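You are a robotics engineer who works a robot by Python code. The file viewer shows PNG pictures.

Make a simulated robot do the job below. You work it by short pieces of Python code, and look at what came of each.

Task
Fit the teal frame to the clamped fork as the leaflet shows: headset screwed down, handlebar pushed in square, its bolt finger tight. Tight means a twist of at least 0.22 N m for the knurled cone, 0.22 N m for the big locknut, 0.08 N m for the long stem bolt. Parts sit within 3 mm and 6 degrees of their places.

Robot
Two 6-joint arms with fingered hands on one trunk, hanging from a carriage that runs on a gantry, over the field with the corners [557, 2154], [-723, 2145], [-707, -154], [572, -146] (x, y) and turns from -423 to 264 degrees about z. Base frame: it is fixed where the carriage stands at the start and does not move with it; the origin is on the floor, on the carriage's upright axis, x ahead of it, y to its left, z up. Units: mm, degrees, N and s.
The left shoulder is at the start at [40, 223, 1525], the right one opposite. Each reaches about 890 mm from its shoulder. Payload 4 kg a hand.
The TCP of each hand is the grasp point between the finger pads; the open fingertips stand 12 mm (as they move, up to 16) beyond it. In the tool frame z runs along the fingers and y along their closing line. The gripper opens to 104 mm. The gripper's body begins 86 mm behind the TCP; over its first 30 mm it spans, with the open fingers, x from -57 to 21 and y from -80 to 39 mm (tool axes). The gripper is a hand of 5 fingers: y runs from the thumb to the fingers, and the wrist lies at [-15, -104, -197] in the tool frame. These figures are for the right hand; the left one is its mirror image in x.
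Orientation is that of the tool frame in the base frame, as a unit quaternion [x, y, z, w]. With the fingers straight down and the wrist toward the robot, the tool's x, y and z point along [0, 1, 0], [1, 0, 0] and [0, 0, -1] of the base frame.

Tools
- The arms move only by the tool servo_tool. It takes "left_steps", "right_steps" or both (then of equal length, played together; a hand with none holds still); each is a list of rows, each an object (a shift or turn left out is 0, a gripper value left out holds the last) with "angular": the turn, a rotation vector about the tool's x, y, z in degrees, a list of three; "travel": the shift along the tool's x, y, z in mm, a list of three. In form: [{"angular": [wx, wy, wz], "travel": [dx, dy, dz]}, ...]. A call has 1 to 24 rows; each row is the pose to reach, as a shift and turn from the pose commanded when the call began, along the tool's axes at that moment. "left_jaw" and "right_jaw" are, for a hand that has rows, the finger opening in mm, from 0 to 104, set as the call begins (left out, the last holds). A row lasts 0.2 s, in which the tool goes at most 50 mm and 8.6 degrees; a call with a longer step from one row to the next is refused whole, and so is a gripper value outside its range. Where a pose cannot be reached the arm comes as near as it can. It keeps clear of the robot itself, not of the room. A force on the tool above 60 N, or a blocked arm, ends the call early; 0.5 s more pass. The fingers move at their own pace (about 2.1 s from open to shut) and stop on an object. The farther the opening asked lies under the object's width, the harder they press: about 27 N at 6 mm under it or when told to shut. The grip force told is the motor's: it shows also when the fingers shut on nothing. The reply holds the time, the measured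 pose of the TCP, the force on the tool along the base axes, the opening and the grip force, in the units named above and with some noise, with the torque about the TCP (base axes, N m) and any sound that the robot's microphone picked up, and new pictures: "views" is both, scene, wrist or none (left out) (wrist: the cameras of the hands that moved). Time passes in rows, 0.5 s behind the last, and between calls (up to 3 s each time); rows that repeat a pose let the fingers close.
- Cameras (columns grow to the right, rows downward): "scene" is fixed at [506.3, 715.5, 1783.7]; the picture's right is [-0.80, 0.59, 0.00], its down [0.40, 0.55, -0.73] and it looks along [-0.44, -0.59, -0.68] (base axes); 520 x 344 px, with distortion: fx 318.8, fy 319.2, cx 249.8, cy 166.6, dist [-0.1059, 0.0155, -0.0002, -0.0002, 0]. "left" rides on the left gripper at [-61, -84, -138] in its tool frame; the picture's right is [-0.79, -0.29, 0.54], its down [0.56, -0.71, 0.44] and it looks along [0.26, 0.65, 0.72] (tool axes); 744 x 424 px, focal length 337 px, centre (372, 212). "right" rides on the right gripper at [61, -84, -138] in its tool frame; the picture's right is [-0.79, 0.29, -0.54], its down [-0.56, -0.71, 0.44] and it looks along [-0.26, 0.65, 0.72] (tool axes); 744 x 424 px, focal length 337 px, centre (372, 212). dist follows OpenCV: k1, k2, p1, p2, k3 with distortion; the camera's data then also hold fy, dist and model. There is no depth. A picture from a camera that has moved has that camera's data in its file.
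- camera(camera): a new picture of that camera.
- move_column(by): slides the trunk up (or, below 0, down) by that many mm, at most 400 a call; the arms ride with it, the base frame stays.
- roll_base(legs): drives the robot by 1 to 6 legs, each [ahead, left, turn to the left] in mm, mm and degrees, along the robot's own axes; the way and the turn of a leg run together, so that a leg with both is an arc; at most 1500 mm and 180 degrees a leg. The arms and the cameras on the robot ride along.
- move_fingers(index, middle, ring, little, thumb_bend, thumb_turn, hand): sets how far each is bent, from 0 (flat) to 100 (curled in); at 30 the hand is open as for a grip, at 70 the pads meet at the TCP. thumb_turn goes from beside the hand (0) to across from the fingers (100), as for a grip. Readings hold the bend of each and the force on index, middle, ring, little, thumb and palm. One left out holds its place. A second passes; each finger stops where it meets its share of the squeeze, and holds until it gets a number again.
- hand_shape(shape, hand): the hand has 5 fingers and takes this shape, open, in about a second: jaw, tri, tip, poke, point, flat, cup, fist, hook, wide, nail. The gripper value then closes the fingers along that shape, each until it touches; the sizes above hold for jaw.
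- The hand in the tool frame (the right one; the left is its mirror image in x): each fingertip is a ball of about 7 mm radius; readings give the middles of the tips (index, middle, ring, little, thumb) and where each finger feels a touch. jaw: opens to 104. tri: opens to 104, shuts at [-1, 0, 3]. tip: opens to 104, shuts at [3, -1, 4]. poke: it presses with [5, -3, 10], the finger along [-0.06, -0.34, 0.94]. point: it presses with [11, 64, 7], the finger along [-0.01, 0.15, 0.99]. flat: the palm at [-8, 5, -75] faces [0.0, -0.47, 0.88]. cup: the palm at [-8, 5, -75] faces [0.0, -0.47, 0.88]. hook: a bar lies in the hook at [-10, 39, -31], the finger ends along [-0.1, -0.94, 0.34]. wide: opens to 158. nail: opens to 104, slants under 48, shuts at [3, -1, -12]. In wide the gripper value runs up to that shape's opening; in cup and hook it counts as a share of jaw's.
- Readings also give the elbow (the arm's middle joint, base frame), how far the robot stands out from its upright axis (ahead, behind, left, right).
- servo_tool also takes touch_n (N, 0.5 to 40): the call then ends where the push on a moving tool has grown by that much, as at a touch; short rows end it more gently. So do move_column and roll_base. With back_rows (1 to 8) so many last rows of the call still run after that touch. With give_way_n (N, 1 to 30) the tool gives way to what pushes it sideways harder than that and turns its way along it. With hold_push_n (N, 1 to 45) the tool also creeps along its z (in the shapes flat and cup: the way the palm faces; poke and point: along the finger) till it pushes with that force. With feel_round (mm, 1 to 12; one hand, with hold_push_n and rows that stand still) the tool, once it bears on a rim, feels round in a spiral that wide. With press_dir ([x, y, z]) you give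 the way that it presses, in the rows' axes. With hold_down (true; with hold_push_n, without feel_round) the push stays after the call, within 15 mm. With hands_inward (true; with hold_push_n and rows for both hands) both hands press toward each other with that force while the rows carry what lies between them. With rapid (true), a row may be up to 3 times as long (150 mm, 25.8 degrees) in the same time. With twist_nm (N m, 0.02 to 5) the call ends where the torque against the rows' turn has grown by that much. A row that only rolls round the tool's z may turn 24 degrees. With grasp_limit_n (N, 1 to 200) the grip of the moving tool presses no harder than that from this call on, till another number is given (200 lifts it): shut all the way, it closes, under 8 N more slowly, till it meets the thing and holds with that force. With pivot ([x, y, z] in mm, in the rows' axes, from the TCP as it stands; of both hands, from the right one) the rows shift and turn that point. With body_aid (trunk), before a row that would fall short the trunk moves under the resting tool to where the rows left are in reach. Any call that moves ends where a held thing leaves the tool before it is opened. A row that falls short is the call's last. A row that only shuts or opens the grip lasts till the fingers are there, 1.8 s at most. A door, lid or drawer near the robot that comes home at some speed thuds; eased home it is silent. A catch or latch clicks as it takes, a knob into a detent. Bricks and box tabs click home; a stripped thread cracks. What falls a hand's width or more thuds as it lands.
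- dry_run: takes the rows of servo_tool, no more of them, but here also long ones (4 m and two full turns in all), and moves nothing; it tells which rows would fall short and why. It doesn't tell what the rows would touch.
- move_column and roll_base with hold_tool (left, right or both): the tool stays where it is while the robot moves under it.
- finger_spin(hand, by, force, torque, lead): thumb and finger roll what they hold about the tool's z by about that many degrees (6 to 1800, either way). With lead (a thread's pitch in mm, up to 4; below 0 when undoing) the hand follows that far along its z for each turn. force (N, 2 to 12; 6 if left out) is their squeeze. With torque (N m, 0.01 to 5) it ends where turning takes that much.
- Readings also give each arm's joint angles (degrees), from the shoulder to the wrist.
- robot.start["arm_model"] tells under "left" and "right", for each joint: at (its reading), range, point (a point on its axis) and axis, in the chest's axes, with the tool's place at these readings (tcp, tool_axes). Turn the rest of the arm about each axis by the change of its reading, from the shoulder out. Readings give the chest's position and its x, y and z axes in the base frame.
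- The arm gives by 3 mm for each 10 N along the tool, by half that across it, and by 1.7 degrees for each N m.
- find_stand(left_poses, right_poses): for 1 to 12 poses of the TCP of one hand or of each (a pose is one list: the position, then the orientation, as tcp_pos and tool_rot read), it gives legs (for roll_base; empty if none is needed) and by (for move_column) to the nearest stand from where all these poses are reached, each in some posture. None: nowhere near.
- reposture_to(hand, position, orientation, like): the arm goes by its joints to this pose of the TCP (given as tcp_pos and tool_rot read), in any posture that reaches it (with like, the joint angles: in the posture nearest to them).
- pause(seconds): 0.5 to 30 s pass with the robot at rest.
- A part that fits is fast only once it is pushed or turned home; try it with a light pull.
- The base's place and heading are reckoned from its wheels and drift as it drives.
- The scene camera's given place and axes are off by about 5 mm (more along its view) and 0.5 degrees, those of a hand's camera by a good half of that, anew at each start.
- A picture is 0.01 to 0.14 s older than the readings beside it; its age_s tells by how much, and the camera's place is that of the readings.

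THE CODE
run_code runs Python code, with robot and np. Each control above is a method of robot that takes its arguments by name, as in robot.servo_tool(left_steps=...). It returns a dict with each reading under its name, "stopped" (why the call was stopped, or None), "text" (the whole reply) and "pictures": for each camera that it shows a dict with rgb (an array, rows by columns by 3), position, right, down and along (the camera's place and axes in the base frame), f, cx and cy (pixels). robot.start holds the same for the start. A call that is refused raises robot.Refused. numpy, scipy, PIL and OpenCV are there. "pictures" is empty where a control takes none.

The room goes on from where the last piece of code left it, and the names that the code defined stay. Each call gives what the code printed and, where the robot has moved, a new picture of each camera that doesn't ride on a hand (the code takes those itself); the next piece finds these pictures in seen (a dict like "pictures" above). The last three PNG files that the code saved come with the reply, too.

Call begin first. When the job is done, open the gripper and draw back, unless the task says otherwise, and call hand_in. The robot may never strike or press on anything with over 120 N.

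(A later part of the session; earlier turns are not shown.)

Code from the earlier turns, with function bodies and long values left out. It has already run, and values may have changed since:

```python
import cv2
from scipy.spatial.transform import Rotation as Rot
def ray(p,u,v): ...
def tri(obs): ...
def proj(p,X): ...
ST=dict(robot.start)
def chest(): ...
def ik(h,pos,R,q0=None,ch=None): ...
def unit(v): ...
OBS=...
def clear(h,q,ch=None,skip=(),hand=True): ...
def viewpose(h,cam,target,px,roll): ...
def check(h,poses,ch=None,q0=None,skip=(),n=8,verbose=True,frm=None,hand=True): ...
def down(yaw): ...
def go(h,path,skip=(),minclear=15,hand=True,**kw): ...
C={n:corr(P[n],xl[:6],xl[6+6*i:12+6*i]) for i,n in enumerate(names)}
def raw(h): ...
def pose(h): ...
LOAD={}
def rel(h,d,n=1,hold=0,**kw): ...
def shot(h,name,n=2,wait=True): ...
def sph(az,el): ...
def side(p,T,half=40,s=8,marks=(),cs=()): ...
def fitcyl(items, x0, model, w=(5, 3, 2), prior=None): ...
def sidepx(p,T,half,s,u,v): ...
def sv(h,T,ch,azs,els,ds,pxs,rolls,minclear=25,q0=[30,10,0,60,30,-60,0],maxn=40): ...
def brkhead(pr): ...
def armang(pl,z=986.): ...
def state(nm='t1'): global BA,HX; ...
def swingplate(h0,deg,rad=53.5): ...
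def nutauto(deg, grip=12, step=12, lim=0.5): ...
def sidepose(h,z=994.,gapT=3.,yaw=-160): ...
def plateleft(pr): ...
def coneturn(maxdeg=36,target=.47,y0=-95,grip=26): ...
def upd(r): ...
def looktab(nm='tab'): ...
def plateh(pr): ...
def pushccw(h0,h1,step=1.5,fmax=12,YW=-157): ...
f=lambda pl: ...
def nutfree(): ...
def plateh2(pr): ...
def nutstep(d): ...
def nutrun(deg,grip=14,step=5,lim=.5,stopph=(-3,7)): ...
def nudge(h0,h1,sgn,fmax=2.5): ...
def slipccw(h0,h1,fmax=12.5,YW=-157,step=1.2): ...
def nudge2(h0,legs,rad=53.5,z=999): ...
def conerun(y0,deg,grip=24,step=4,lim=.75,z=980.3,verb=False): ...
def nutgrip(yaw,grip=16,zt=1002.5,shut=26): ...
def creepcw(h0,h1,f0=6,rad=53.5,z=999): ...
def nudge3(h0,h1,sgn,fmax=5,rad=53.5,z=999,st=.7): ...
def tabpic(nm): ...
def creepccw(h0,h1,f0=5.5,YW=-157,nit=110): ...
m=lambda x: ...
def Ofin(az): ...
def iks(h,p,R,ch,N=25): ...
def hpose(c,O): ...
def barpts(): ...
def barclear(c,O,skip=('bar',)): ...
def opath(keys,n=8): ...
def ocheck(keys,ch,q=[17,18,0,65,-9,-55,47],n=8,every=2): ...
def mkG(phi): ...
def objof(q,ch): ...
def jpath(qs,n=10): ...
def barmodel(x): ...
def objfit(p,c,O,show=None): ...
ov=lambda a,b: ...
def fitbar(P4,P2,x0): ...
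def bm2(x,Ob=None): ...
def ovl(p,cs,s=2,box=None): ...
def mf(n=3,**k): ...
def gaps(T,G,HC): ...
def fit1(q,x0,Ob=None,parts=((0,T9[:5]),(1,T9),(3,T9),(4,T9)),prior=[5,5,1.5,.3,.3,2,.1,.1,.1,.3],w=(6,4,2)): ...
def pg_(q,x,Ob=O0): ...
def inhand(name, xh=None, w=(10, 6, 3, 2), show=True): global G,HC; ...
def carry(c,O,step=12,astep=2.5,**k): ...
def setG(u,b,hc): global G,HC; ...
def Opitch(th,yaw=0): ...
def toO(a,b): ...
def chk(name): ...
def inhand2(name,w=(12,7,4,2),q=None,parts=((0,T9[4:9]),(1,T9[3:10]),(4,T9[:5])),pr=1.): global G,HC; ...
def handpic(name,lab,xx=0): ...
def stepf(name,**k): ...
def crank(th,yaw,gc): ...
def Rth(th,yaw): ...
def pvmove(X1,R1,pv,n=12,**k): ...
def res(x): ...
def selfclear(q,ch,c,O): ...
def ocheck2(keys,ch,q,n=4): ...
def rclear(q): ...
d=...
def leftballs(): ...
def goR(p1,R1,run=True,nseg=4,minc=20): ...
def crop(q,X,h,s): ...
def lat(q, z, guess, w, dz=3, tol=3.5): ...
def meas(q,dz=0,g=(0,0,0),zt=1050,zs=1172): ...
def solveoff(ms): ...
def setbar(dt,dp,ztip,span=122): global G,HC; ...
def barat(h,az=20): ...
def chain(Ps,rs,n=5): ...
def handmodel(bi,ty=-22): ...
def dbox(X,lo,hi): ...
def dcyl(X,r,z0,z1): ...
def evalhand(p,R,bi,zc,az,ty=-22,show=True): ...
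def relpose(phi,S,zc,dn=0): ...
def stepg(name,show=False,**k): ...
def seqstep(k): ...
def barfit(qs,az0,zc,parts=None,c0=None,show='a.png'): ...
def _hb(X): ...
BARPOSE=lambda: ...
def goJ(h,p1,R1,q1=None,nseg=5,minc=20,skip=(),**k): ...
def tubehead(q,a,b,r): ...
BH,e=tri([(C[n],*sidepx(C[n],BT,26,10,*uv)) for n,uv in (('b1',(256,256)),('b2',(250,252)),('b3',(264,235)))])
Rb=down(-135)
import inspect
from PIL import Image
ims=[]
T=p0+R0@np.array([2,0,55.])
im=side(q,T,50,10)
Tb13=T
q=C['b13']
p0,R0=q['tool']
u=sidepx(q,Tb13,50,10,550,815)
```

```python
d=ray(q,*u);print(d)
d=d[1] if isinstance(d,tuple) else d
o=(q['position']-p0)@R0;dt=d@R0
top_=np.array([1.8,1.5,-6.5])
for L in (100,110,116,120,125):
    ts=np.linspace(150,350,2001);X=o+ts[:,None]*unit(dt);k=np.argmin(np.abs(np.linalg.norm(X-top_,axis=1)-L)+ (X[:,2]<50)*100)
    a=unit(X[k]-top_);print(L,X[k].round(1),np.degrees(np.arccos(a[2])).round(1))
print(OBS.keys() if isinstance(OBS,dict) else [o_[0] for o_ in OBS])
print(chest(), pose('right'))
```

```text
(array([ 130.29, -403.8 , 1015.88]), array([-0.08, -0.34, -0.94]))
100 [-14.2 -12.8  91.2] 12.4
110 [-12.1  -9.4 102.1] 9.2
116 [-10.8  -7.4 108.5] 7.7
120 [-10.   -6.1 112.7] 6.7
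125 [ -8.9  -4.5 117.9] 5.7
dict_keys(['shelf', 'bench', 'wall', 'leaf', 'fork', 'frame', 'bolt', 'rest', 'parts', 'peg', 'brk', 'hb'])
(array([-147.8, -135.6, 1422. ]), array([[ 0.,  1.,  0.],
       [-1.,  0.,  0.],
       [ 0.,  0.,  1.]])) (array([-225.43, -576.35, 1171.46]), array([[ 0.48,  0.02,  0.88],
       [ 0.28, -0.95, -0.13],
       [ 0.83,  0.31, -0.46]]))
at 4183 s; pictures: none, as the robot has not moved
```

```python
BT=np.array([-10.,-6.1,112.7]);BF=np.array([1.8,1.5,-6.5])
def boltR(yaw,BT,BF):
    R=down(yaw);a=R@unit(BT-BF);v=np.cross(a,[0,0,-1.]);ang=np.arcsin(np.linalg.norm(v))
    return Rot.from_rotvec(unit(v)*ang).as_matrix()@R
def boltat(tip,yaw,BT_=None,BF_=None):
    BT_=BT if BT_ is None else BT_;BF_=BF if BF_ is None else BF_
    R=boltR(yaw,BT_,BF_);return (np.array(tip,float)-R@BT_,R)
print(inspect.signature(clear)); print(OBS['hb'] if not callable(OBS['hb']) else 'fn')
for yaw in (-115,-125,-135,-145):
    print(yaw)
    path=[((160,-505,900),Rb),((200,-530,950),Rb),((240,-620,1100),Rb),boltat((210,-720,1090),yaw),boltat((130,-774,1100),yaw),boltat((56.3,-774,1100),yaw),boltat((56.3,-774,965),yaw)]
    for k in range(1,len(path)+1):
        e,w,qq=check('left',path[:k],skip=('bolt',),verbose=False)
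    check('left',path[:-1],skip=('bolt',));check('left',path,skip=('bolt',),hand=False)
```

```text
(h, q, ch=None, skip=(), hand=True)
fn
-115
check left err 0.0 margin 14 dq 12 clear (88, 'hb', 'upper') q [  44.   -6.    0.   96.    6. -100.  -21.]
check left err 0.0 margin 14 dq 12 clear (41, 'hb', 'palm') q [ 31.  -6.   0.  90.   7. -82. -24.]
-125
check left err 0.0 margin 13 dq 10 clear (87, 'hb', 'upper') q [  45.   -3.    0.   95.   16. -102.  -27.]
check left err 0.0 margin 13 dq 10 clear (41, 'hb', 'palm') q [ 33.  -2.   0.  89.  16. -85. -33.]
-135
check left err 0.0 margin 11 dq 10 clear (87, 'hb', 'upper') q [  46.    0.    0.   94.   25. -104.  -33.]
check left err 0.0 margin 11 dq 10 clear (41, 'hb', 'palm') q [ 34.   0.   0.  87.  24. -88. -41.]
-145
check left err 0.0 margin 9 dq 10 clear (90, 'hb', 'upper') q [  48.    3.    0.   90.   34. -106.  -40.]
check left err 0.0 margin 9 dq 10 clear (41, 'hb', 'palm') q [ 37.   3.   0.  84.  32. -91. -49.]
at 4183 s; pictures: none, as the robot has not moved
```

```python
LOAD['left']=0.6
yaw=-138
path=[((160,-505,900),Rb),((200,-530,950),Rb),((240,-620,1100),Rb),boltat((210,-720,1090),yaw),boltat((130,-774,1100),yaw)]
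for pth in (path[:2],path[2:3],path[3:]):
    r=go('left',pth,skip=('bolt',),step=12,astep=2)
    print(ST['left_finger forces'],ST.get('left_touch'))
    if r['stopped'] or ST['left_finger forces'][4]<2: break
q=shot('left','c1',n=2)
qr=shot('right','c1r',n=2,wait=False)
Image.fromarray(np.vstack([q['rgb'],qr['rgb']])).resize((1116,1272)).save('c1.png')
```

```text
check left err 0.0 margin 29 dq 6 clear (114, 'hb', 'palm') q [-13.  39.   0. 115.  57. -65. -33.]
t 4186.7 stopped: None
  left [198.7, -528.9, 948.5] [0.924, -0.382, 0.0, 0.0] F [0.1, 0.1, 0.1] T [-0.03, -0.01, -0.01] gap 0.6 gf 5.2 ff [1.5, 3.2, 0.1, 0.0, 3.6, 0.0] J [-12.5, 38.5, 0.0, 114.7, 57.0, -65.2, -32.9]
[1.5, 3.2, 0.1, 0.0, 3.6, 0.0] [[-1.3, 5.7, -0.6], [6.1, 3.2, 2.1], None, None, [1.6, -2.8, 0.1]]
check left err 0.0 margin 28 dq 8 clear (114, 'hb', 'f0') q [ 11.  48.   0. 111.  70. -82. -26.]
t 4190.3 stopped: None
  left [238.4, -621.7, 1100.7] [0.924, -0.381, 0.0, -0.001] F [-0.4, -0.1, -0.2] T [-0.02, 0.01, -0.02] gap 1.4 gf 5.1 ff [1.7, 3.2, 0.0, 0.0, 3.5, 0.0] J [11.9, 47.0, 0.0, 110.6, 69.1, -82.2, -25.7]
[1.7, 3.2, 0.0, 0.0, 3.5, 0.0] [[-1.9, 4.7, -0.1], [6.8, 4.0, 2.1], None, None, [2.2, -3.2, 0.3]]
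check left err 0.0 margin 12 dq 9 clear (117, 'hb', 'upper') q [  47.   13.    0.   91.   39. -103.  -36.]
t 4196.1 stopped: None
  left [129.9, -771.4, 1211.7] [0.912, -0.406, 0.035, 0.048] F [-0.2, 0.2, -0.7] T [-0.01, -0.03, -0.01] gap 1.4 gf 5.4 ff [1.6, 3.2, 0.0, 0.0, 3.5, 0.0] J [46.8, 12.6, 0.0, 90.7, 38.8, -103.1, -35.9]
[1.6, 3.2, 0.0, 0.0, 3.5, 0.0] [[-0.4, 4.6, -0.1], [6.5, 3.8, 1.7], None, None, [2.3, -1.7, 0.5]]
at 4197 s; pictures: scene, c1.png
```

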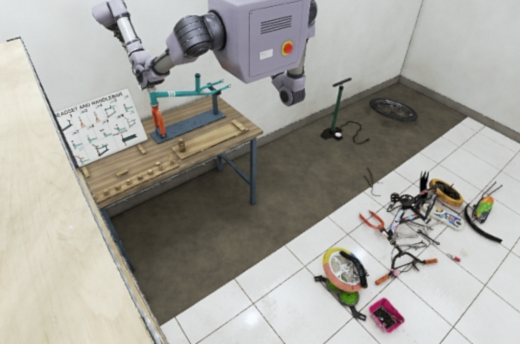

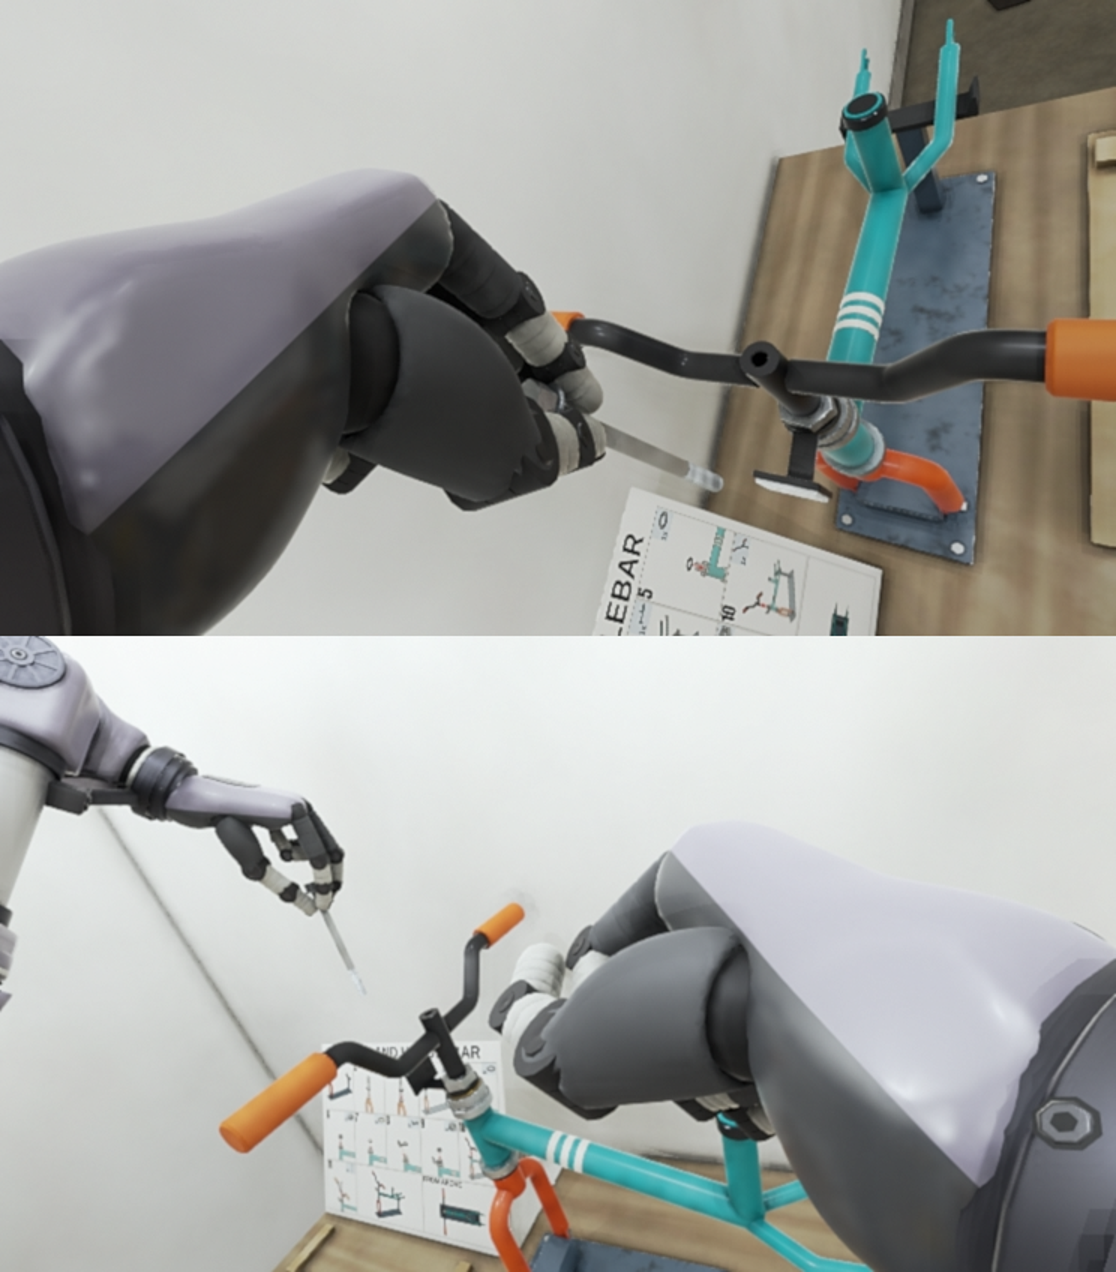

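```python
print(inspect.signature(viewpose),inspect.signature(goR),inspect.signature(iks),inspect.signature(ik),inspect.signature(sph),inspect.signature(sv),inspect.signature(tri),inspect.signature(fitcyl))
import dis
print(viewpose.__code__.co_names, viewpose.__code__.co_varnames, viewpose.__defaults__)
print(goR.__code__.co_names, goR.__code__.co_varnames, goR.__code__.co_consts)
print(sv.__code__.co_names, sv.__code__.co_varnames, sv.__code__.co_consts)
print(ST['right_joint angles'], C['c1r']['position'], C['c1r']['along'], proj(C['c1r'],[57.4,-773.4,1075]))
```

```text
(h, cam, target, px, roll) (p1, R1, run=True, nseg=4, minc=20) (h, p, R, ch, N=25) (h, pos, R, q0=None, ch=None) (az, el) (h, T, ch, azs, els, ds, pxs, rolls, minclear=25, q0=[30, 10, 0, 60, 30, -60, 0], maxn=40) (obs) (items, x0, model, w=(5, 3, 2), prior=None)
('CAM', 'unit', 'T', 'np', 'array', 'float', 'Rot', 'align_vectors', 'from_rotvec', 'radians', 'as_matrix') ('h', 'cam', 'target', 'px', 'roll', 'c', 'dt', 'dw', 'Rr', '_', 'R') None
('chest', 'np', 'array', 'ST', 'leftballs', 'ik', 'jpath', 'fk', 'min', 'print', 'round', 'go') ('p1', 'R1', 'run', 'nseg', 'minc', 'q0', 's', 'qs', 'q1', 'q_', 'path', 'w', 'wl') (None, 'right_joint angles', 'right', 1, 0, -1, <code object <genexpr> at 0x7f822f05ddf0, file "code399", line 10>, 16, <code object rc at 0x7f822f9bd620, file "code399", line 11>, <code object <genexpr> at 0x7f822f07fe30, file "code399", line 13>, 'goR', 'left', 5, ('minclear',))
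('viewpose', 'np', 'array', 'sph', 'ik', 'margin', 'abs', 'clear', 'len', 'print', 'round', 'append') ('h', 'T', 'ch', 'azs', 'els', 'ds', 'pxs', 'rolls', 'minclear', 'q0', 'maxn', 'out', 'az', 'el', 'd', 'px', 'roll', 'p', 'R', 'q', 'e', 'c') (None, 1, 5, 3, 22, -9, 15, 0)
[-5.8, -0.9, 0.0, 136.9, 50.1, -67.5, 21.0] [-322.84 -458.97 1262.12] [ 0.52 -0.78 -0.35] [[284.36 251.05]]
at 4197 s; pictures: none, as the robot has not moved
```

```python
out=sv('right',np.array([57.4,-773.4,1110]),chest(),[160,170,180],[15,25,35],[280,340],[(230,212),(200,150),(250,280)],[-40,-20,0,20,40,180],minclear=60,q0=ST['right_joint angles'],maxn=40)
print(len(out))
print(out[0] if out else None)
```

```text
0 160 15 340 (230, 212) -20 [-127. -780. 1179.] [ 34.  -9.   0.  86.  64. -74. -69.] (192, 'frame', 'f4')
1 160 15 340 (230, 212) 0 [-134. -781. 1155.] [ 34.  -8.   0.  83.  63. -71. -52.] (173, 'frame', 'f4')
2 160 15 340 (230, 212) 20 [-139. -774. 1131.] [ 32.  -7.   0.  82.  62. -69. -34.] (155, 'frame', 'f4')
3 160 15 340 (230, 212) 40 [-139. -759. 1110.] [ 29.  -7.   0.  83.  59. -68. -15.] (118, 'frame', 'f3')
4 160 15 340 (200, 150) 0 [-160. -788. 1125.] [ 32.  -9.   0.  85.  50. -69. -38.] (153, 'frame', 'f4')
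5 160 15 340 (200, 150) 20 [-160. -768. 1098.] [ 30.  -8.   0.  84.  48. -71. -20.] (124, 'frame', 'f3')
6 160 15 340 (200, 150) 40 [-156. -742. 1079.] [ 27.  -9.   0.  85.  47. -74.  -2.] (82, 'frame', 'f3')
7 160 15 340 (250, 280) 0 [-109. -758. 1190.] [ 36.  -7.   0.  82.  76. -78. -70.] (189, 'hb', 'f4')
8 160 15 340 (250, 280) 20 [-116. -766. 1174.] [ 35.  -6.   0.  79.  77. -72. -55.] (185, 'frame', 'f4')
9 160 15 340 (250, 280) 40 [-122. -767. 1156.] [ 32.  -6.   0.  79.  76. -67. -37.] (163, 'frame', 'palm')
10 170 15 280 (230, 212) 20 [ -79. -818. 1116.] [ 54.  -9.   0.  41.  72. -67. -55.] (135, 'hb', 'f4')
11 170 15 280 (230, 212) 40 [ -82. -804. 1095.] [ 50.  -9.   0.  44.  69. -66. -35.] (112, 'frame', 'palm')
12 170 15 340 (230, 212) -40 [-116. -801. 1201.] [ 46.  -6.   0.  70.  74. -82. -95.] (199, 'hb', 'f4')
13 170 15 340 (230, 212) -20 [-123. -812. 1179.] [ 48.  -5.   0.  63.  75. -79. -80.] (175, 'wall', 'f3')
14 170 15 340 (230, 212) 0 [-130. -814. 1155.] [ 49.  -4.   0.  57.  75. -75. -65.] (159, 'wall', 'f3')
15 170 15 340 (230, 212) 20 [-136. -808. 1131.] [ 48.  -4.   0.  55.  73. -73. -48.] (152, 'frame', 'f4')
16 170 15 340 (230, 212) 40 [-139. -794. 1110.] [ 44.  -4.   0.  57.  70. -72. -28.] (130, 'frame', 'palm')
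17 170 15 340 (200, 150) -40 [-138. -832. 1188.] [ 45.  -6.   0.  72.  67. -73. -84.] (169, 'wall', 'f3')
18 170 15 340 (200, 150) -20 [-147. -834. 1156.] [ 46.  -5.   0.  65.  65. -71. -68.] (150, 'wall', 'f3')
19 170 15 340 (200, 150) 0 [-154. -825. 1125.] [ 46.  -5.   0.  61.  62. -71. -51.] (147, 'wall', 'f3')
20 170 15 340 (200, 150) 20 [-158. -806. 1098.] [ 45.  -5.   0.  60.  59. -73. -33.] (132, 'frame', 'f4')
21 170 15 340 (200, 150) 40 [-158. -779. 1079.] [ 42.  -5.   0.  62.  57. -76. -14.] (93, 'frame', 'f3')
22 170 15 340 (250, 280) -40 [ -98. -756. 1209.] [  46.   -8.    0.   72.   78.  -96. -109.] (185, 'hb', 'f4')
23 170 15 340 (250, 280) -20 [-103. -773. 1202.] [ 49.  -6.   0.  63.  82. -90. -96.] (193, 'wall', 'fore')
24 170 15 340 (250, 280) 0 [-109. -787. 1190.] [ 51.  -4.   0.  55.  85. -85. -83.] (183, 'wall', 'fore')
25 170 15 340 (250, 280) 20 [-115. -796. 1174.] [ 52.  -3.   0.  50.  87. -79. -69.] (172, 'wall', 'f3')
26 170 15 340 (250, 280) 40 [-120. -799. 1156.] [ 49.  -3.   0.  49.  86. -74. -52.] (162, 'frame', 'wrist')
27 170 25 340 (230, 212) 0 [-120. -816. 1185.] [ 52.  -8.   0.  62.  60. -80. -55.] (156, 'wall', 'f3')
28 170 25 340 (230, 212) 20 [-129. -809. 1163.] [ 50.  -8.   0.  62.  58. -79. -37.] (156, 'wall', 'f3')
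29 170 25 340 (230, 212) 40 [-136. -794. 1143.] [ 46.  -7.   0.  65.  55. -79. -18.] (167, 'frame', 'f3')
30 170 25 340 (200, 150) 20 [-157. -806. 1134.] [ 47.  -8.   0.  66.  45. -80. -25.] (160, 'wall', 'f3')
31 170 25 340 (200, 150) 40 [-160. -779. 1116.] [ 44.  -8.   0.  69.  43. -85.  -5.] (133, 'frame', 'f3')
32 170 25 340 (250, 280) 0 [ -93. -790. 1217.] [ 55.  -9.   0.  60.  72. -87. -73.] (178, 'wall', 'fore')
33 170 25 340 (250, 280) 20 [-101. -799. 1202.] [ 53.  -7.   0.  58.  72. -82. -57.] (169, 'wall', 'f3')
34 170 25 340 (250, 280) 40 [-110. -800. 1185.] [ 50.  -7.   0.  60.  70. -77. -39.] (162, 'wall', 'f3')
35 180 15 340 (230, 212) 180 [-119. -701. 1160.] [  33.   -8.    0.   85.   65. -104.  123.] (141, 'frame', 'palm')
36 180 15 340 (200, 150) 180 [-122. -686. 1197.] [  34.   -5.    0.   84.   80. -107.  136.] (173, 'frame', 'palm')
37 180 15 340 (250, 280) -40 [ -99. -783. 1209.] [  67.   -6.    0.   31.   81. -100. -130.] (146, 'wall', 'fore')
38 180 25 340 (230, 212) -40 [ -90. -831. 1228.] [  71.   -9.    0.   33.   70.  -88. -107.] (140, 'wall', 'fore')
39 180 25 340 (200, 150) -40 [-109. -865. 1218.] [ 67.  -8.   0.  39.  64. -78. -95.] (132, 'wall', 'f3')
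40
(array([-127.16, -779.72, 1179.09]), array([[ 0.34,  0.7 ,  0.62],
       [ 0.91, -0.09, -0.4 ],
       [-0.23,  0.71, -0.67]]), array([ 34.46,  -8.71,   0.  ,  86.44,  63.91, -73.96, -68.65]))
at 4197 s; pictures: none, as the robot has not moved
```

```python
p1,R1,_=out[14]
goR(p1,R1,run=False)
r=goR(p1,R1,minc=50)
qr=shot('right','c2r',n=3)
q=shot('left','c2',n=2,wait=False)
print(ST['left_finger forces'],ST.get('left_touch'))
Image.fromarray(np.vstack([q['rgb'],qr['rgb']])).resize((1116,1272)).save('c2.png')
```

```text
goR [ 49.  -4.   0.  57.  75. -75. -65.] (144, 'frame', 'f3') left 194
goR [ 49.  -4.   0.  57.  75. -75. -65.] (144, 'frame', 'f3') left 194
check right err 0.0 margin 17 dq 11 clear (144, 'frame', 'f3') q [ 49.  -4.   0.  57.  75. -75. -65.]
t 4200.7 stopped: None
  right [-129.3, -812.7, 1154.4] [0.747, 0.539, 0.271, 0.28] F [-0.5, 0.1, 1.2] T [0.02, 0.0, 0.01] gap 0.0 gf 0.1 ff [0.0, 0.0, 0.0, 0.0, 0.1, 0.0] J [48.7, -4.4, 0.0, 57.6, 74.5, -75.3, -64.9]
[1.5, 3.2, 0.0, 0.0, 3.4, 0.0] [[-0.9, 5.0, -0.6], [6.1, 4.2, 1.9], None, None, [2.0, -3.1, -0.4]]
at 4201 s; pictures: scene, c2.png
```

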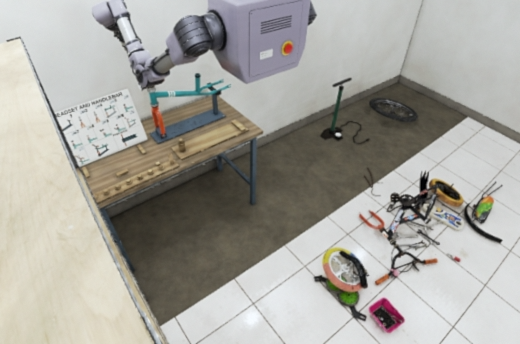

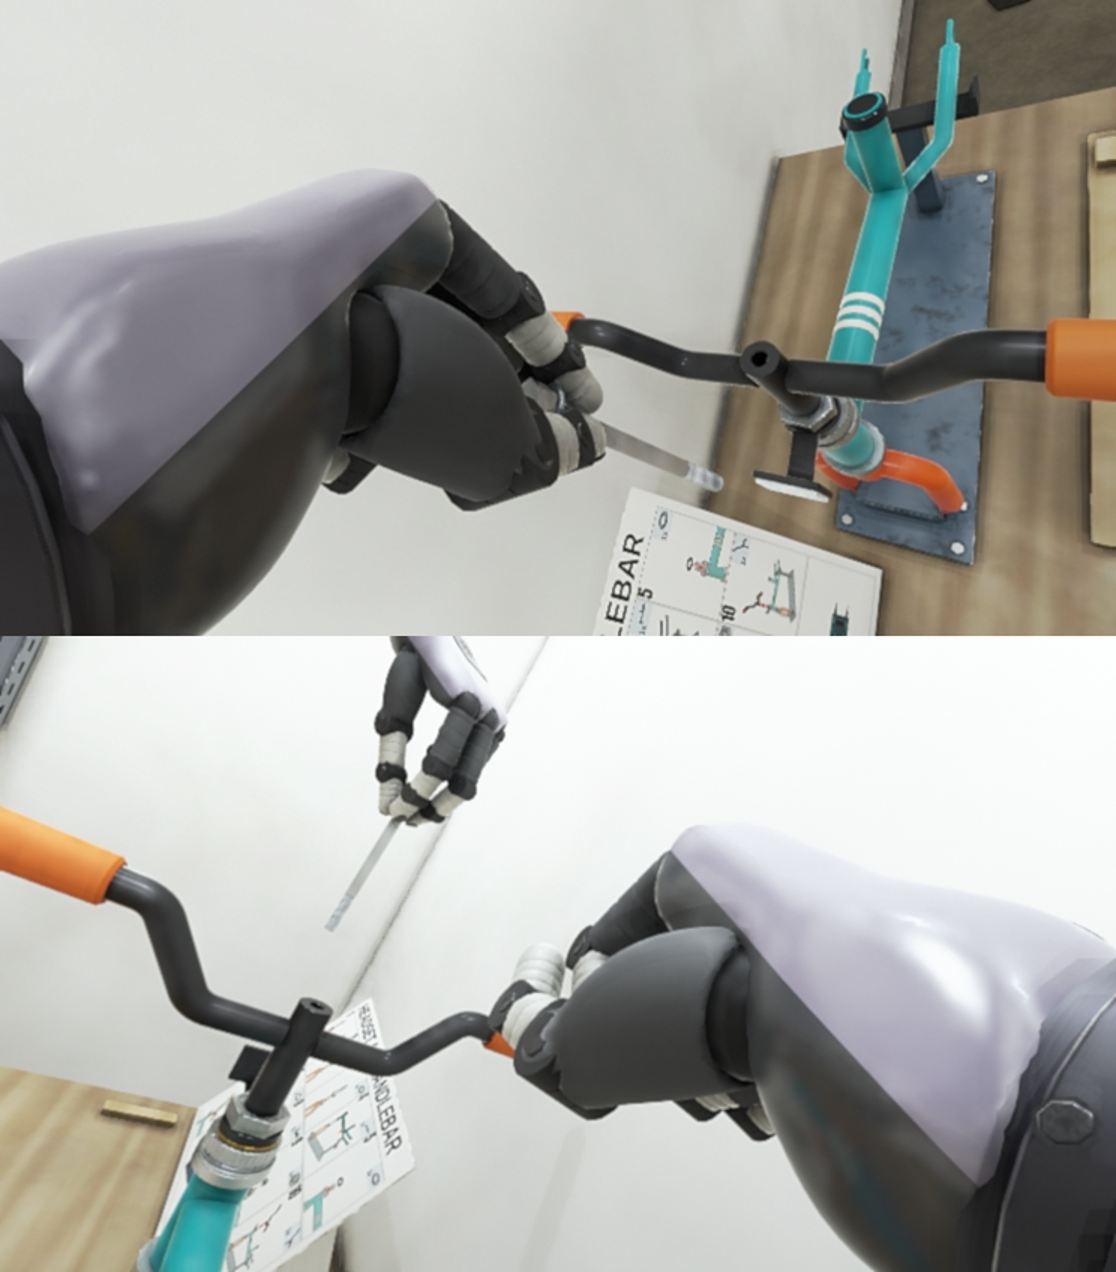

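```python
r=go('left',[boltat((56.3,-774.1,1100),yaw)],skip=('bolt',),step=8,astep=2,touch_n=3)
def both(name,zc=1120,half=70,s=5.5,n=3):
    q=shot('left',name,n=n);qr=shot('right',name+'r',n=n,wait=False)
    T=np.array([56.3,-774.1,zc]);Tr=np.array([57.4,-773.4,zc-2.5])
    a=side(q,T,half,s,cs=[([56.3,-774.1,1075],10.2,[0,0,1])]);b=side(qr,Tr,half,s,cs=[([57.4,-773.4,1072.5],10.2,[0,0,1])])
    Image.fromarray(np.hstack([a,b])).save(name+'.png')
    global BV;BV=(q,qr,T,Tr,half,s)
    print(ST['left_finger forces'],ST.get('left_touch'),'pose',pose('left')[0],raw('left')[0])
both('c3',zc=1130,half=80,s=5)
```

```text
check left err 0.0 margin 10 dq 6 clear (88, 'hb', 'upper') q [  47.    1.    0.   93.   28. -105.  -35.]
t 4204.6 stopped: None
  left [57.5, -773.6, 1213.7] [0.912, -0.405, 0.035, 0.048] F [0.0, -0.7, -0.7] T [0.02, -0.01, -0.01] gap 1.4 gf 4.9 ff [1.5, 3.3, 0.0, 0.0, 3.4, 0.0] J [47.0, 1.3, 0.0, 92.3, 27.7, -104.6, -35.2]
[1.6, 3.2, 0.0, 0.0, 3.4, 0.0] [[0.2, 5.5, 0.5], [5.2, 4.6, 2.3], None, None, [2.3, -3.4, 0.4]] pose [  56.83 -772.75 1213.71] [  57.6 -773.8 1213.9]
at 4205 s; pictures: scene, c3.png
```

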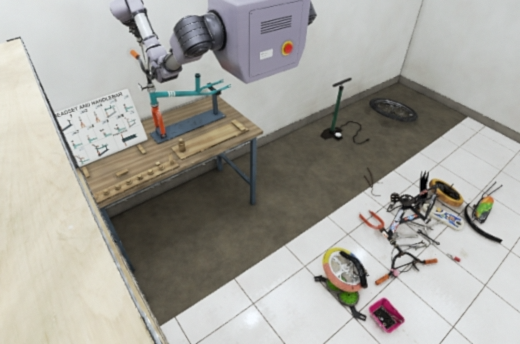

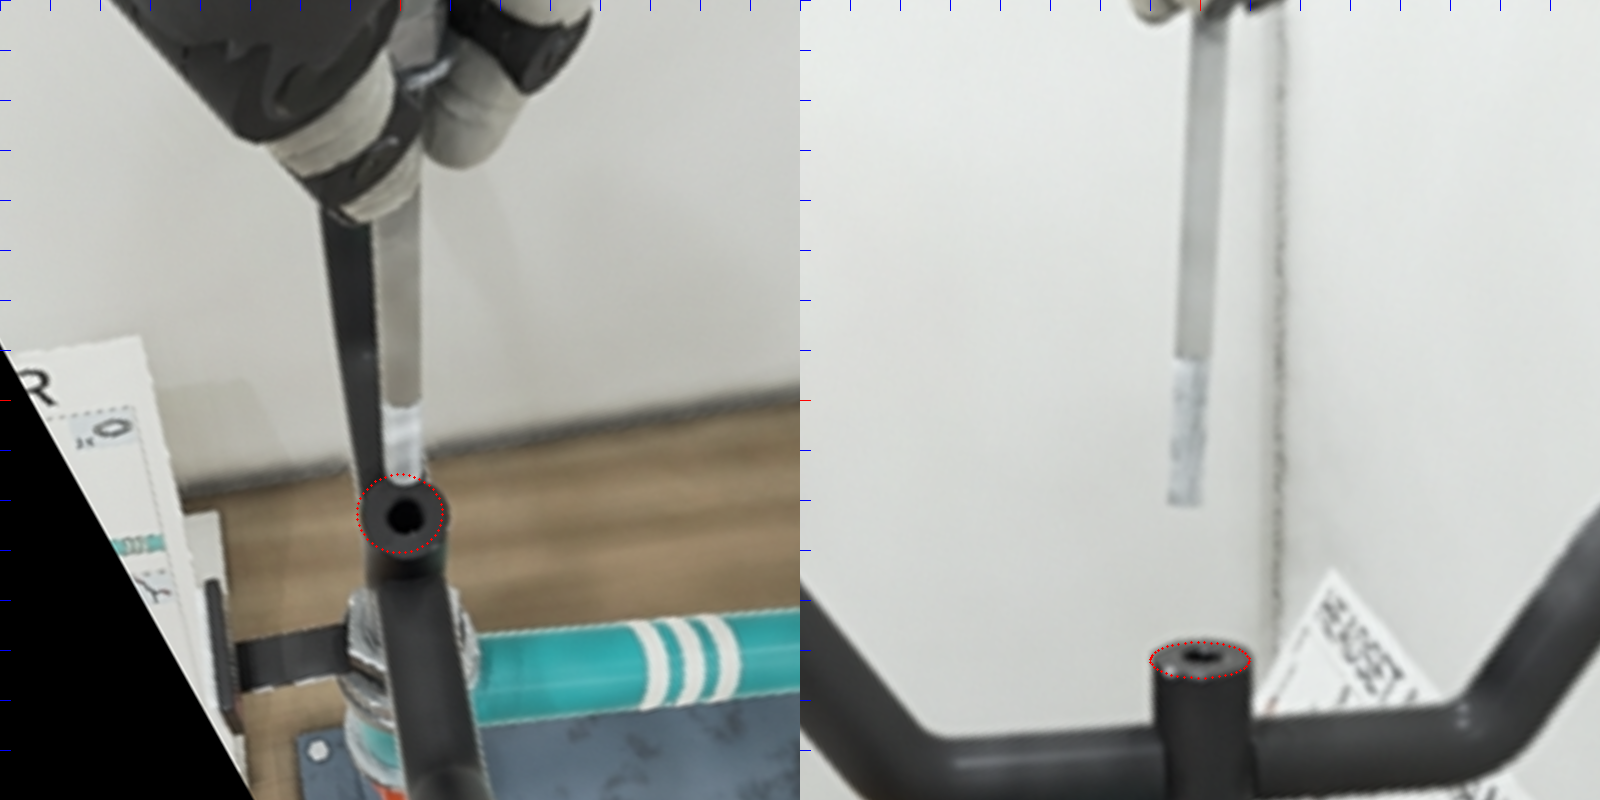

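```python
HOLE=np.array([56.3,-774.1,1075.])
def vray(k,u,v):
    q=BV[k];T=BV[2+k];half,s=BV[4:]
    px=sidepx(q,T,half,s,u,v);o,d=ray(q,*px);return np.array(o),unit(d)
def boltfit(L,Rr,hl,hr):
    # L,Rr: (top px, tip px) per view; hl,hr: hole px per view
    pl=[];tipr=None
    for k,(pts,hp) in enumerate(((L,hl),(Rr,hr))):
        o,d=vray(k,*hp);X=o+d*((HOLE-o)@d);sh=HOLE-X
        o1,d1=vray(k,*pts[0]);o2,d2=vray(k,*pts[1])
        pl.append((o1+sh,unit(np.cross(d1,d2)),d2))
    a=unit(np.cross(pl[0][1],pl[1][1]));a*=-np.sign(a[2])
    # tip: right ray with left plane
    o,n,d=pl[1];t=((pl[0][0]-o)@pl[0][1])/(d@pl[0][1]);tip=o+t*d
    print('axis',a.round(4),'lean deg',np.degrees(a[:2]).round(1),'tip',tip.round(1),'off',(tip-HOLE).round(1))
    return tip,a
tip,a=boltfit(((397.5,230),(403,470)),((409,50),(384.5,501)),(405,516),(403,657))
p0,R0=pose('left');BT=(tip-p0)@R0;BF=BT-(a@R0)*115;print(BT,BF)
```

```text
axis [-0.    0.06 -1.  ] lean deg [-0.2  3.2] tip [  57.5 -770.5 1108.1] off [ 1.2  3.6 33.1]
[-11.8   -8.51 104.6 ] [ 4.76  2.53 -8.67]
at 4205 s; pictures: none, as the robot has not moved
```

```python
r=go('left',[boltat(HOLE+[0,0,25],yaw),boltat(HOLE+[0,0,8],yaw)],skip=('bolt',),step=3,astep=1,touch_n=2.5)
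both('c4',zc=1115,half=66.6,s=6)
```

```text
check left err 0.0 margin 12 dq 2 clear (88, 'hb', 'upper') q [  42.    1.    0.   96.   27. -100.  -38.]
t 4207.9 stopped: None
  left [55.1, -770.0, 1188.6] [0.911, -0.404, 0.044, 0.073] F [0.4, -0.9, -1.0] T [0.02, 0.01, -0.02] gap 1.4 gf 5.1 ff [1.6, 3.3, 0.0, 0.0, 3.3, 0.0] J [42.0, 1.1, 0.0, 95.4, 27.1, -100.1, -37.3]
[1.6, 3.3, 0.0, 0.0, 3.3, 0.1] [[-1.2, 3.8, 0.1], [6.4, 4.0, 2.1], None, None, [1.4, -2.6, -0.6]] pose [  55.14 -770.32 1188.66] [  55.1 -770.  1188.7]
at 4208 s; pictures: scene, c4.png
```

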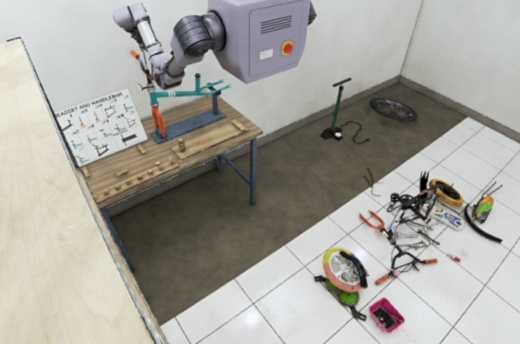

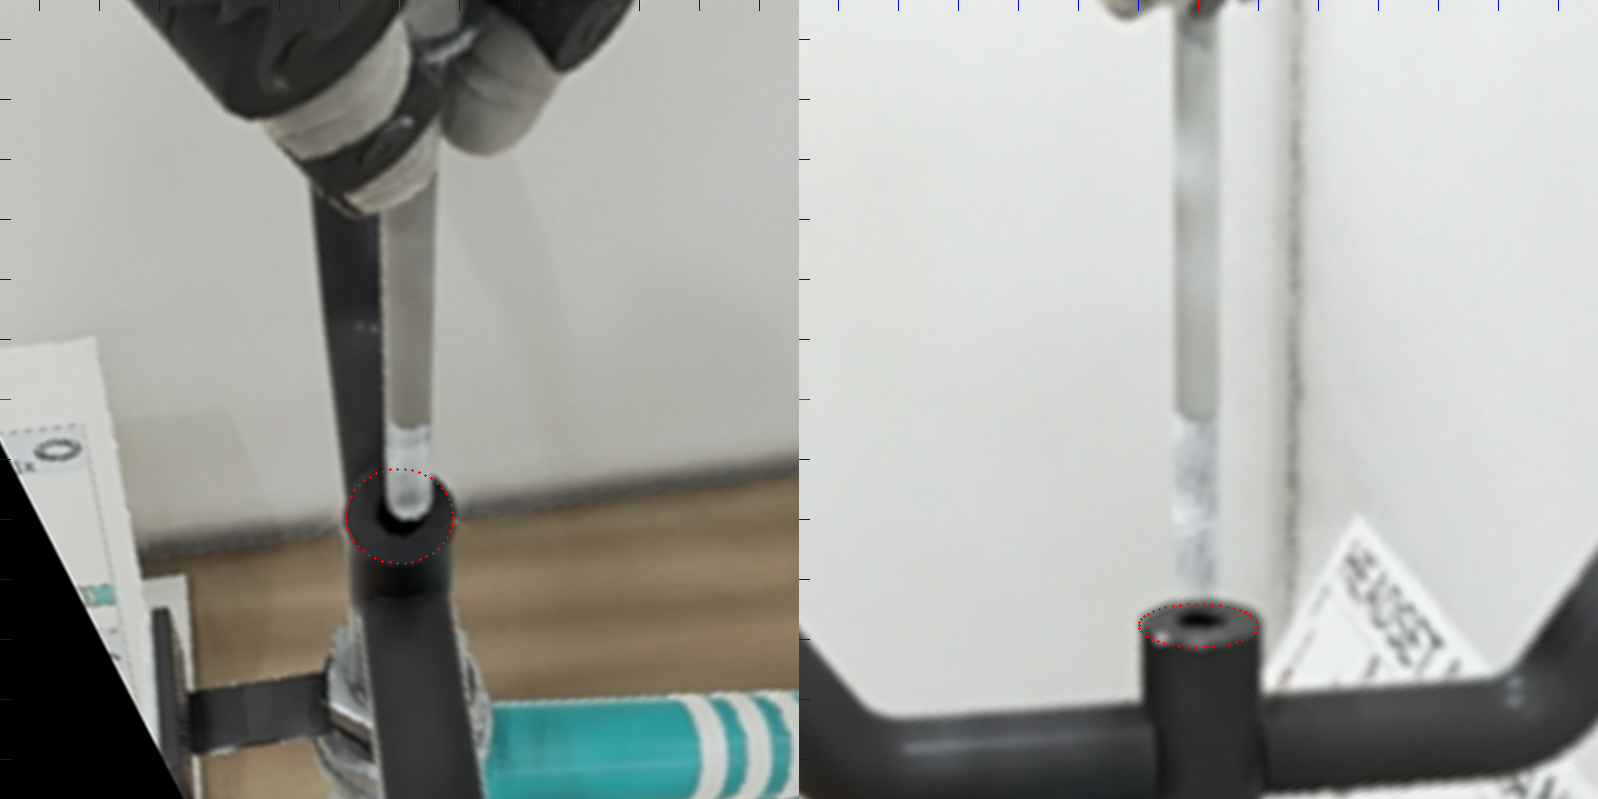

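```python
tip,a=boltfit(((409,230),(408.5,500)),((397,50),(396,585)),(402,516),(402.5,620))
p0,R0=pose('left')
d=HOLE+[0,0,3]-tip;print(d)
r=rel('left',d,n=3,hold=1,touch_n=2.5)
both('c5',zc=1085,half=30,s=13)
```

```text
axis [-0.  0. -1.] lean deg [-0.2  0.2] tip [  55.3 -772.8 1081.8] off [-1.   1.3  6.8]
[ 1.03 -1.31 -3.77]
t 4209.5 stopped: None
  left [56.2, -772.0, 1185.6] [0.911, -0.404, 0.045, 0.073] F [-0.2, 0.0, -0.5] T [0.02, 0.03, 0.02] gap 1.4 gf 4.8 ff [1.6, 3.2, 0.0, 0.1, 3.4, 0.1] J [41.9, 1.2, 0.0, 94.9, 27.2, -99.5, -37.6]
   est [  56.17 -771.7  1185.02]
[1.6, 3.2, 0.0, 0.0, 3.3, 0.1] [[-1.4, 4.3, -0.1], [6.0, 3.8, 1.5], None, None, [2.4, -2.7, 0.6]] pose [  56.26 -771.6  1185.02] [  56.2 -772.  1185.5]
at 4210 s; pictures: scene, c5.png
```

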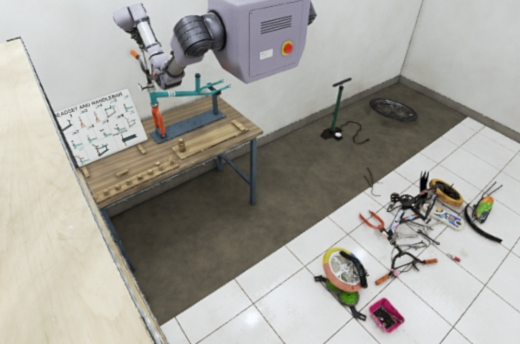

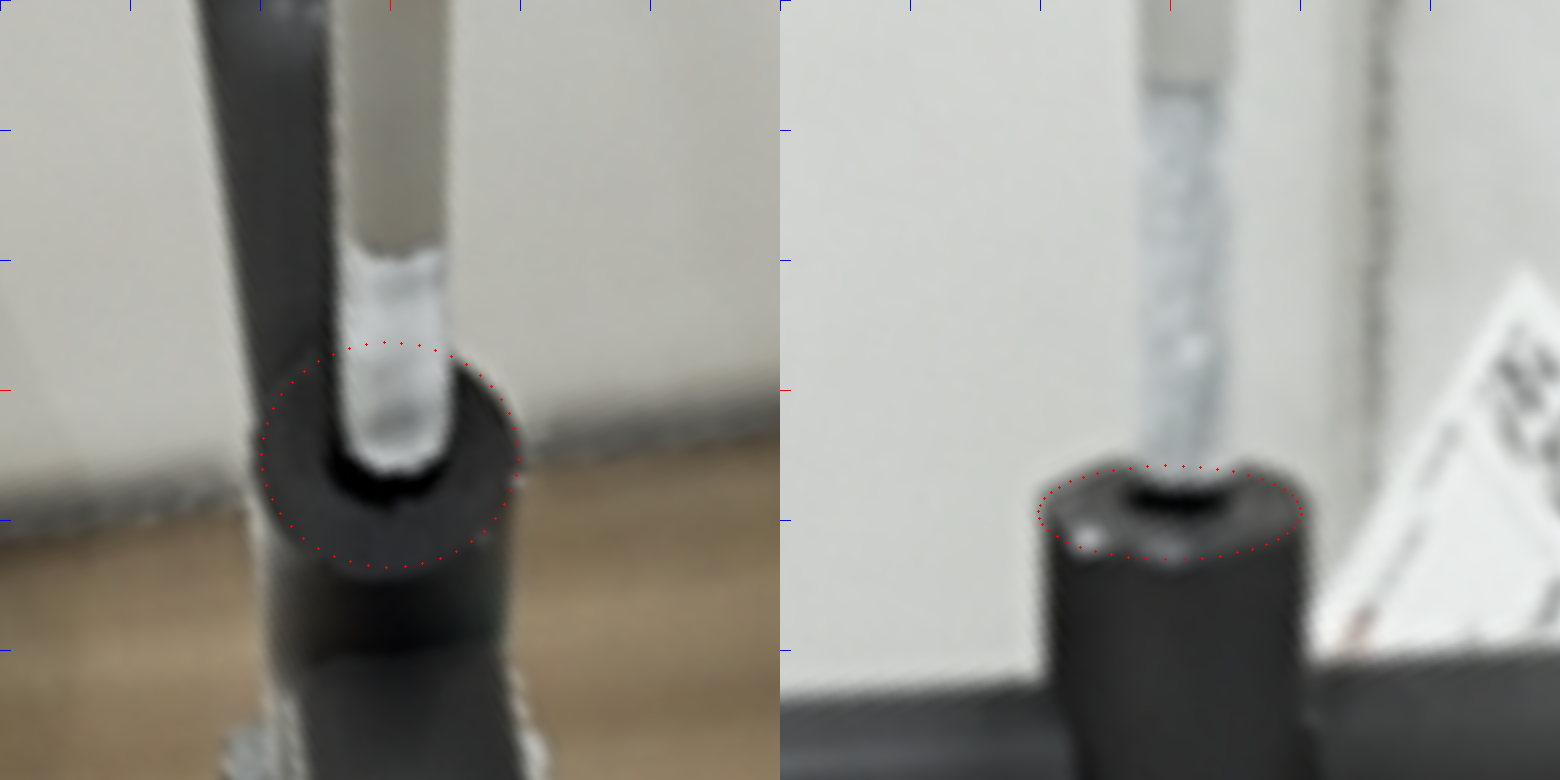

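```python
r=rel('left',[0.4,0.4,-1],n=1,hold=1,quiet=True)
r=rel('left',[0,0,-12],n=10,hold=1,touch_n=2)
both('c6',zc=1115,half=66.6,s=6)
```

```text
t 4213.0 stopped: None
  left [56.9, -770.7, 1171.6] [0.911, -0.404, 0.045, 0.073] F [0.8, -0.5, -0.8] T [0.06, 0.01, -0.01] gap 1.4 gf 5.4 ff [1.6, 3.3, 0.0, 0.1, 3.4, 0.1] J [40.5, 1.4, 0.0, 94.6, 27.3, -98.0, -38.3]
   est [  56.8  -771.11 1171.81]
[1.5, 3.3, 0.1, 0.0, 3.4, 0.1] [[-1.2, 4.2, 0.4], [5.6, 3.6, 2.2], None, None, [2.2, -2.5, -0.1]] pose [  56.78 -771.17 1171.82] [  56.9 -770.7 1171.7]
at 4214 s; pictures: scene, c6.png
```

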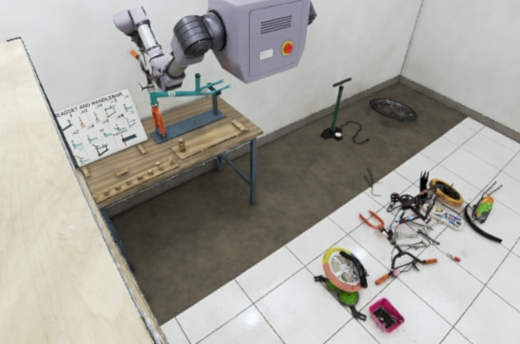

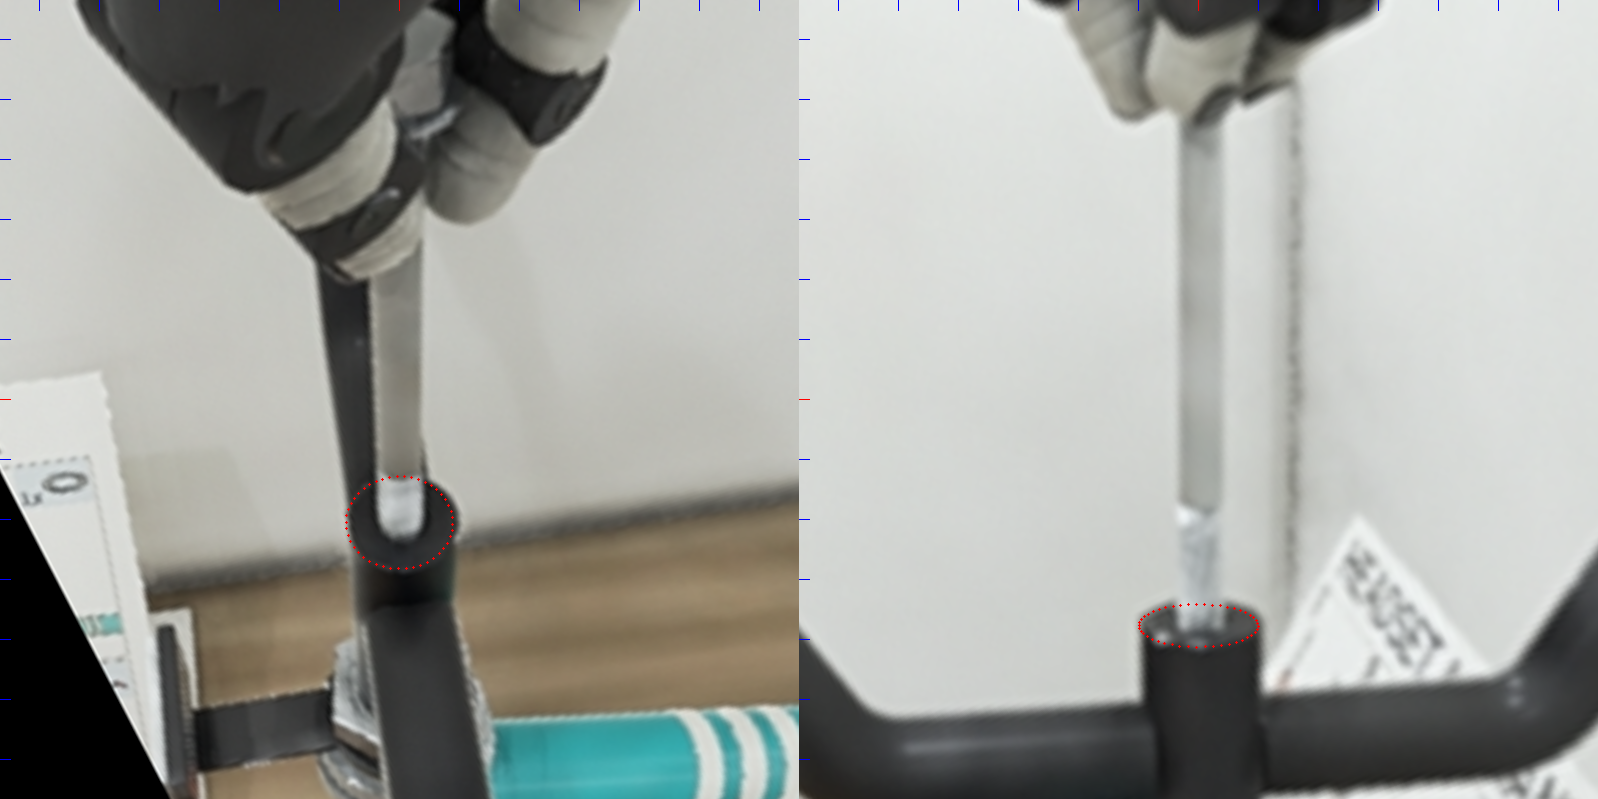

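```python
for dz in (35,35):
    r=rel('left',[-0.15,0,-dz],n=14,hold=1,touch_n=2.5)
    if r['stopped']: break
both('c7',zc=1085,half=40,s=10)
```

```text
t 4216.7 stopped: None
  left [56.9, -770.6, 1135.7] [0.911, -0.404, 0.044, 0.073] F [0.1, -0.1, -0.3] T [0.0, 0.0, -0.02] gap 1.4 gf 5.2 ff [1.6, 3.1, 0.0, 0.1, 3.3, 0.0] J [37.4, 1.3, 0.0, 92.9, 27.0, -93.7, -40.5]
   est [  56.69 -771.04 1136.57]
t 4220.2 stopped: stopped in row 15 (left hand): the force on the tool changed by as much as was asked; the commanded pose now lies on the row's line, as far along as the tool got
  left [57.1, -773.5, 1103.8] [0.911, -0.404, 0.044, 0.073] F [0.0, 0.3, 0.1] T [0.02, -0.01, -0.03] gap 2.5 gf 4.6 ff [1.6, 3.4, 0.0, 0.0, 3.6, 0.0] J [35.1, 1.1, 0.0, 90.6, 26.7, -89.6, -42.5]
   est [  56.55 -771.04 1103.8 ]
   >> ["stopped in row 15 (left hand): the force on the tool changed by as much as was asked; the commanded pose now lies on the row's line, as far along as the tool got"]
[1.8, 3.2, 0.0, 0.0, 3.7, 0.0] [[-1.9, 3.3, 1.2], [5.9, 3.2, 1.1], None, None, [2.3, -2.9, 2.0]] pose [  56.68 -771.64 1104.52] [  57.1 -773.5 1103.9]
at 4221 s; pictures: scene, c7.png
```

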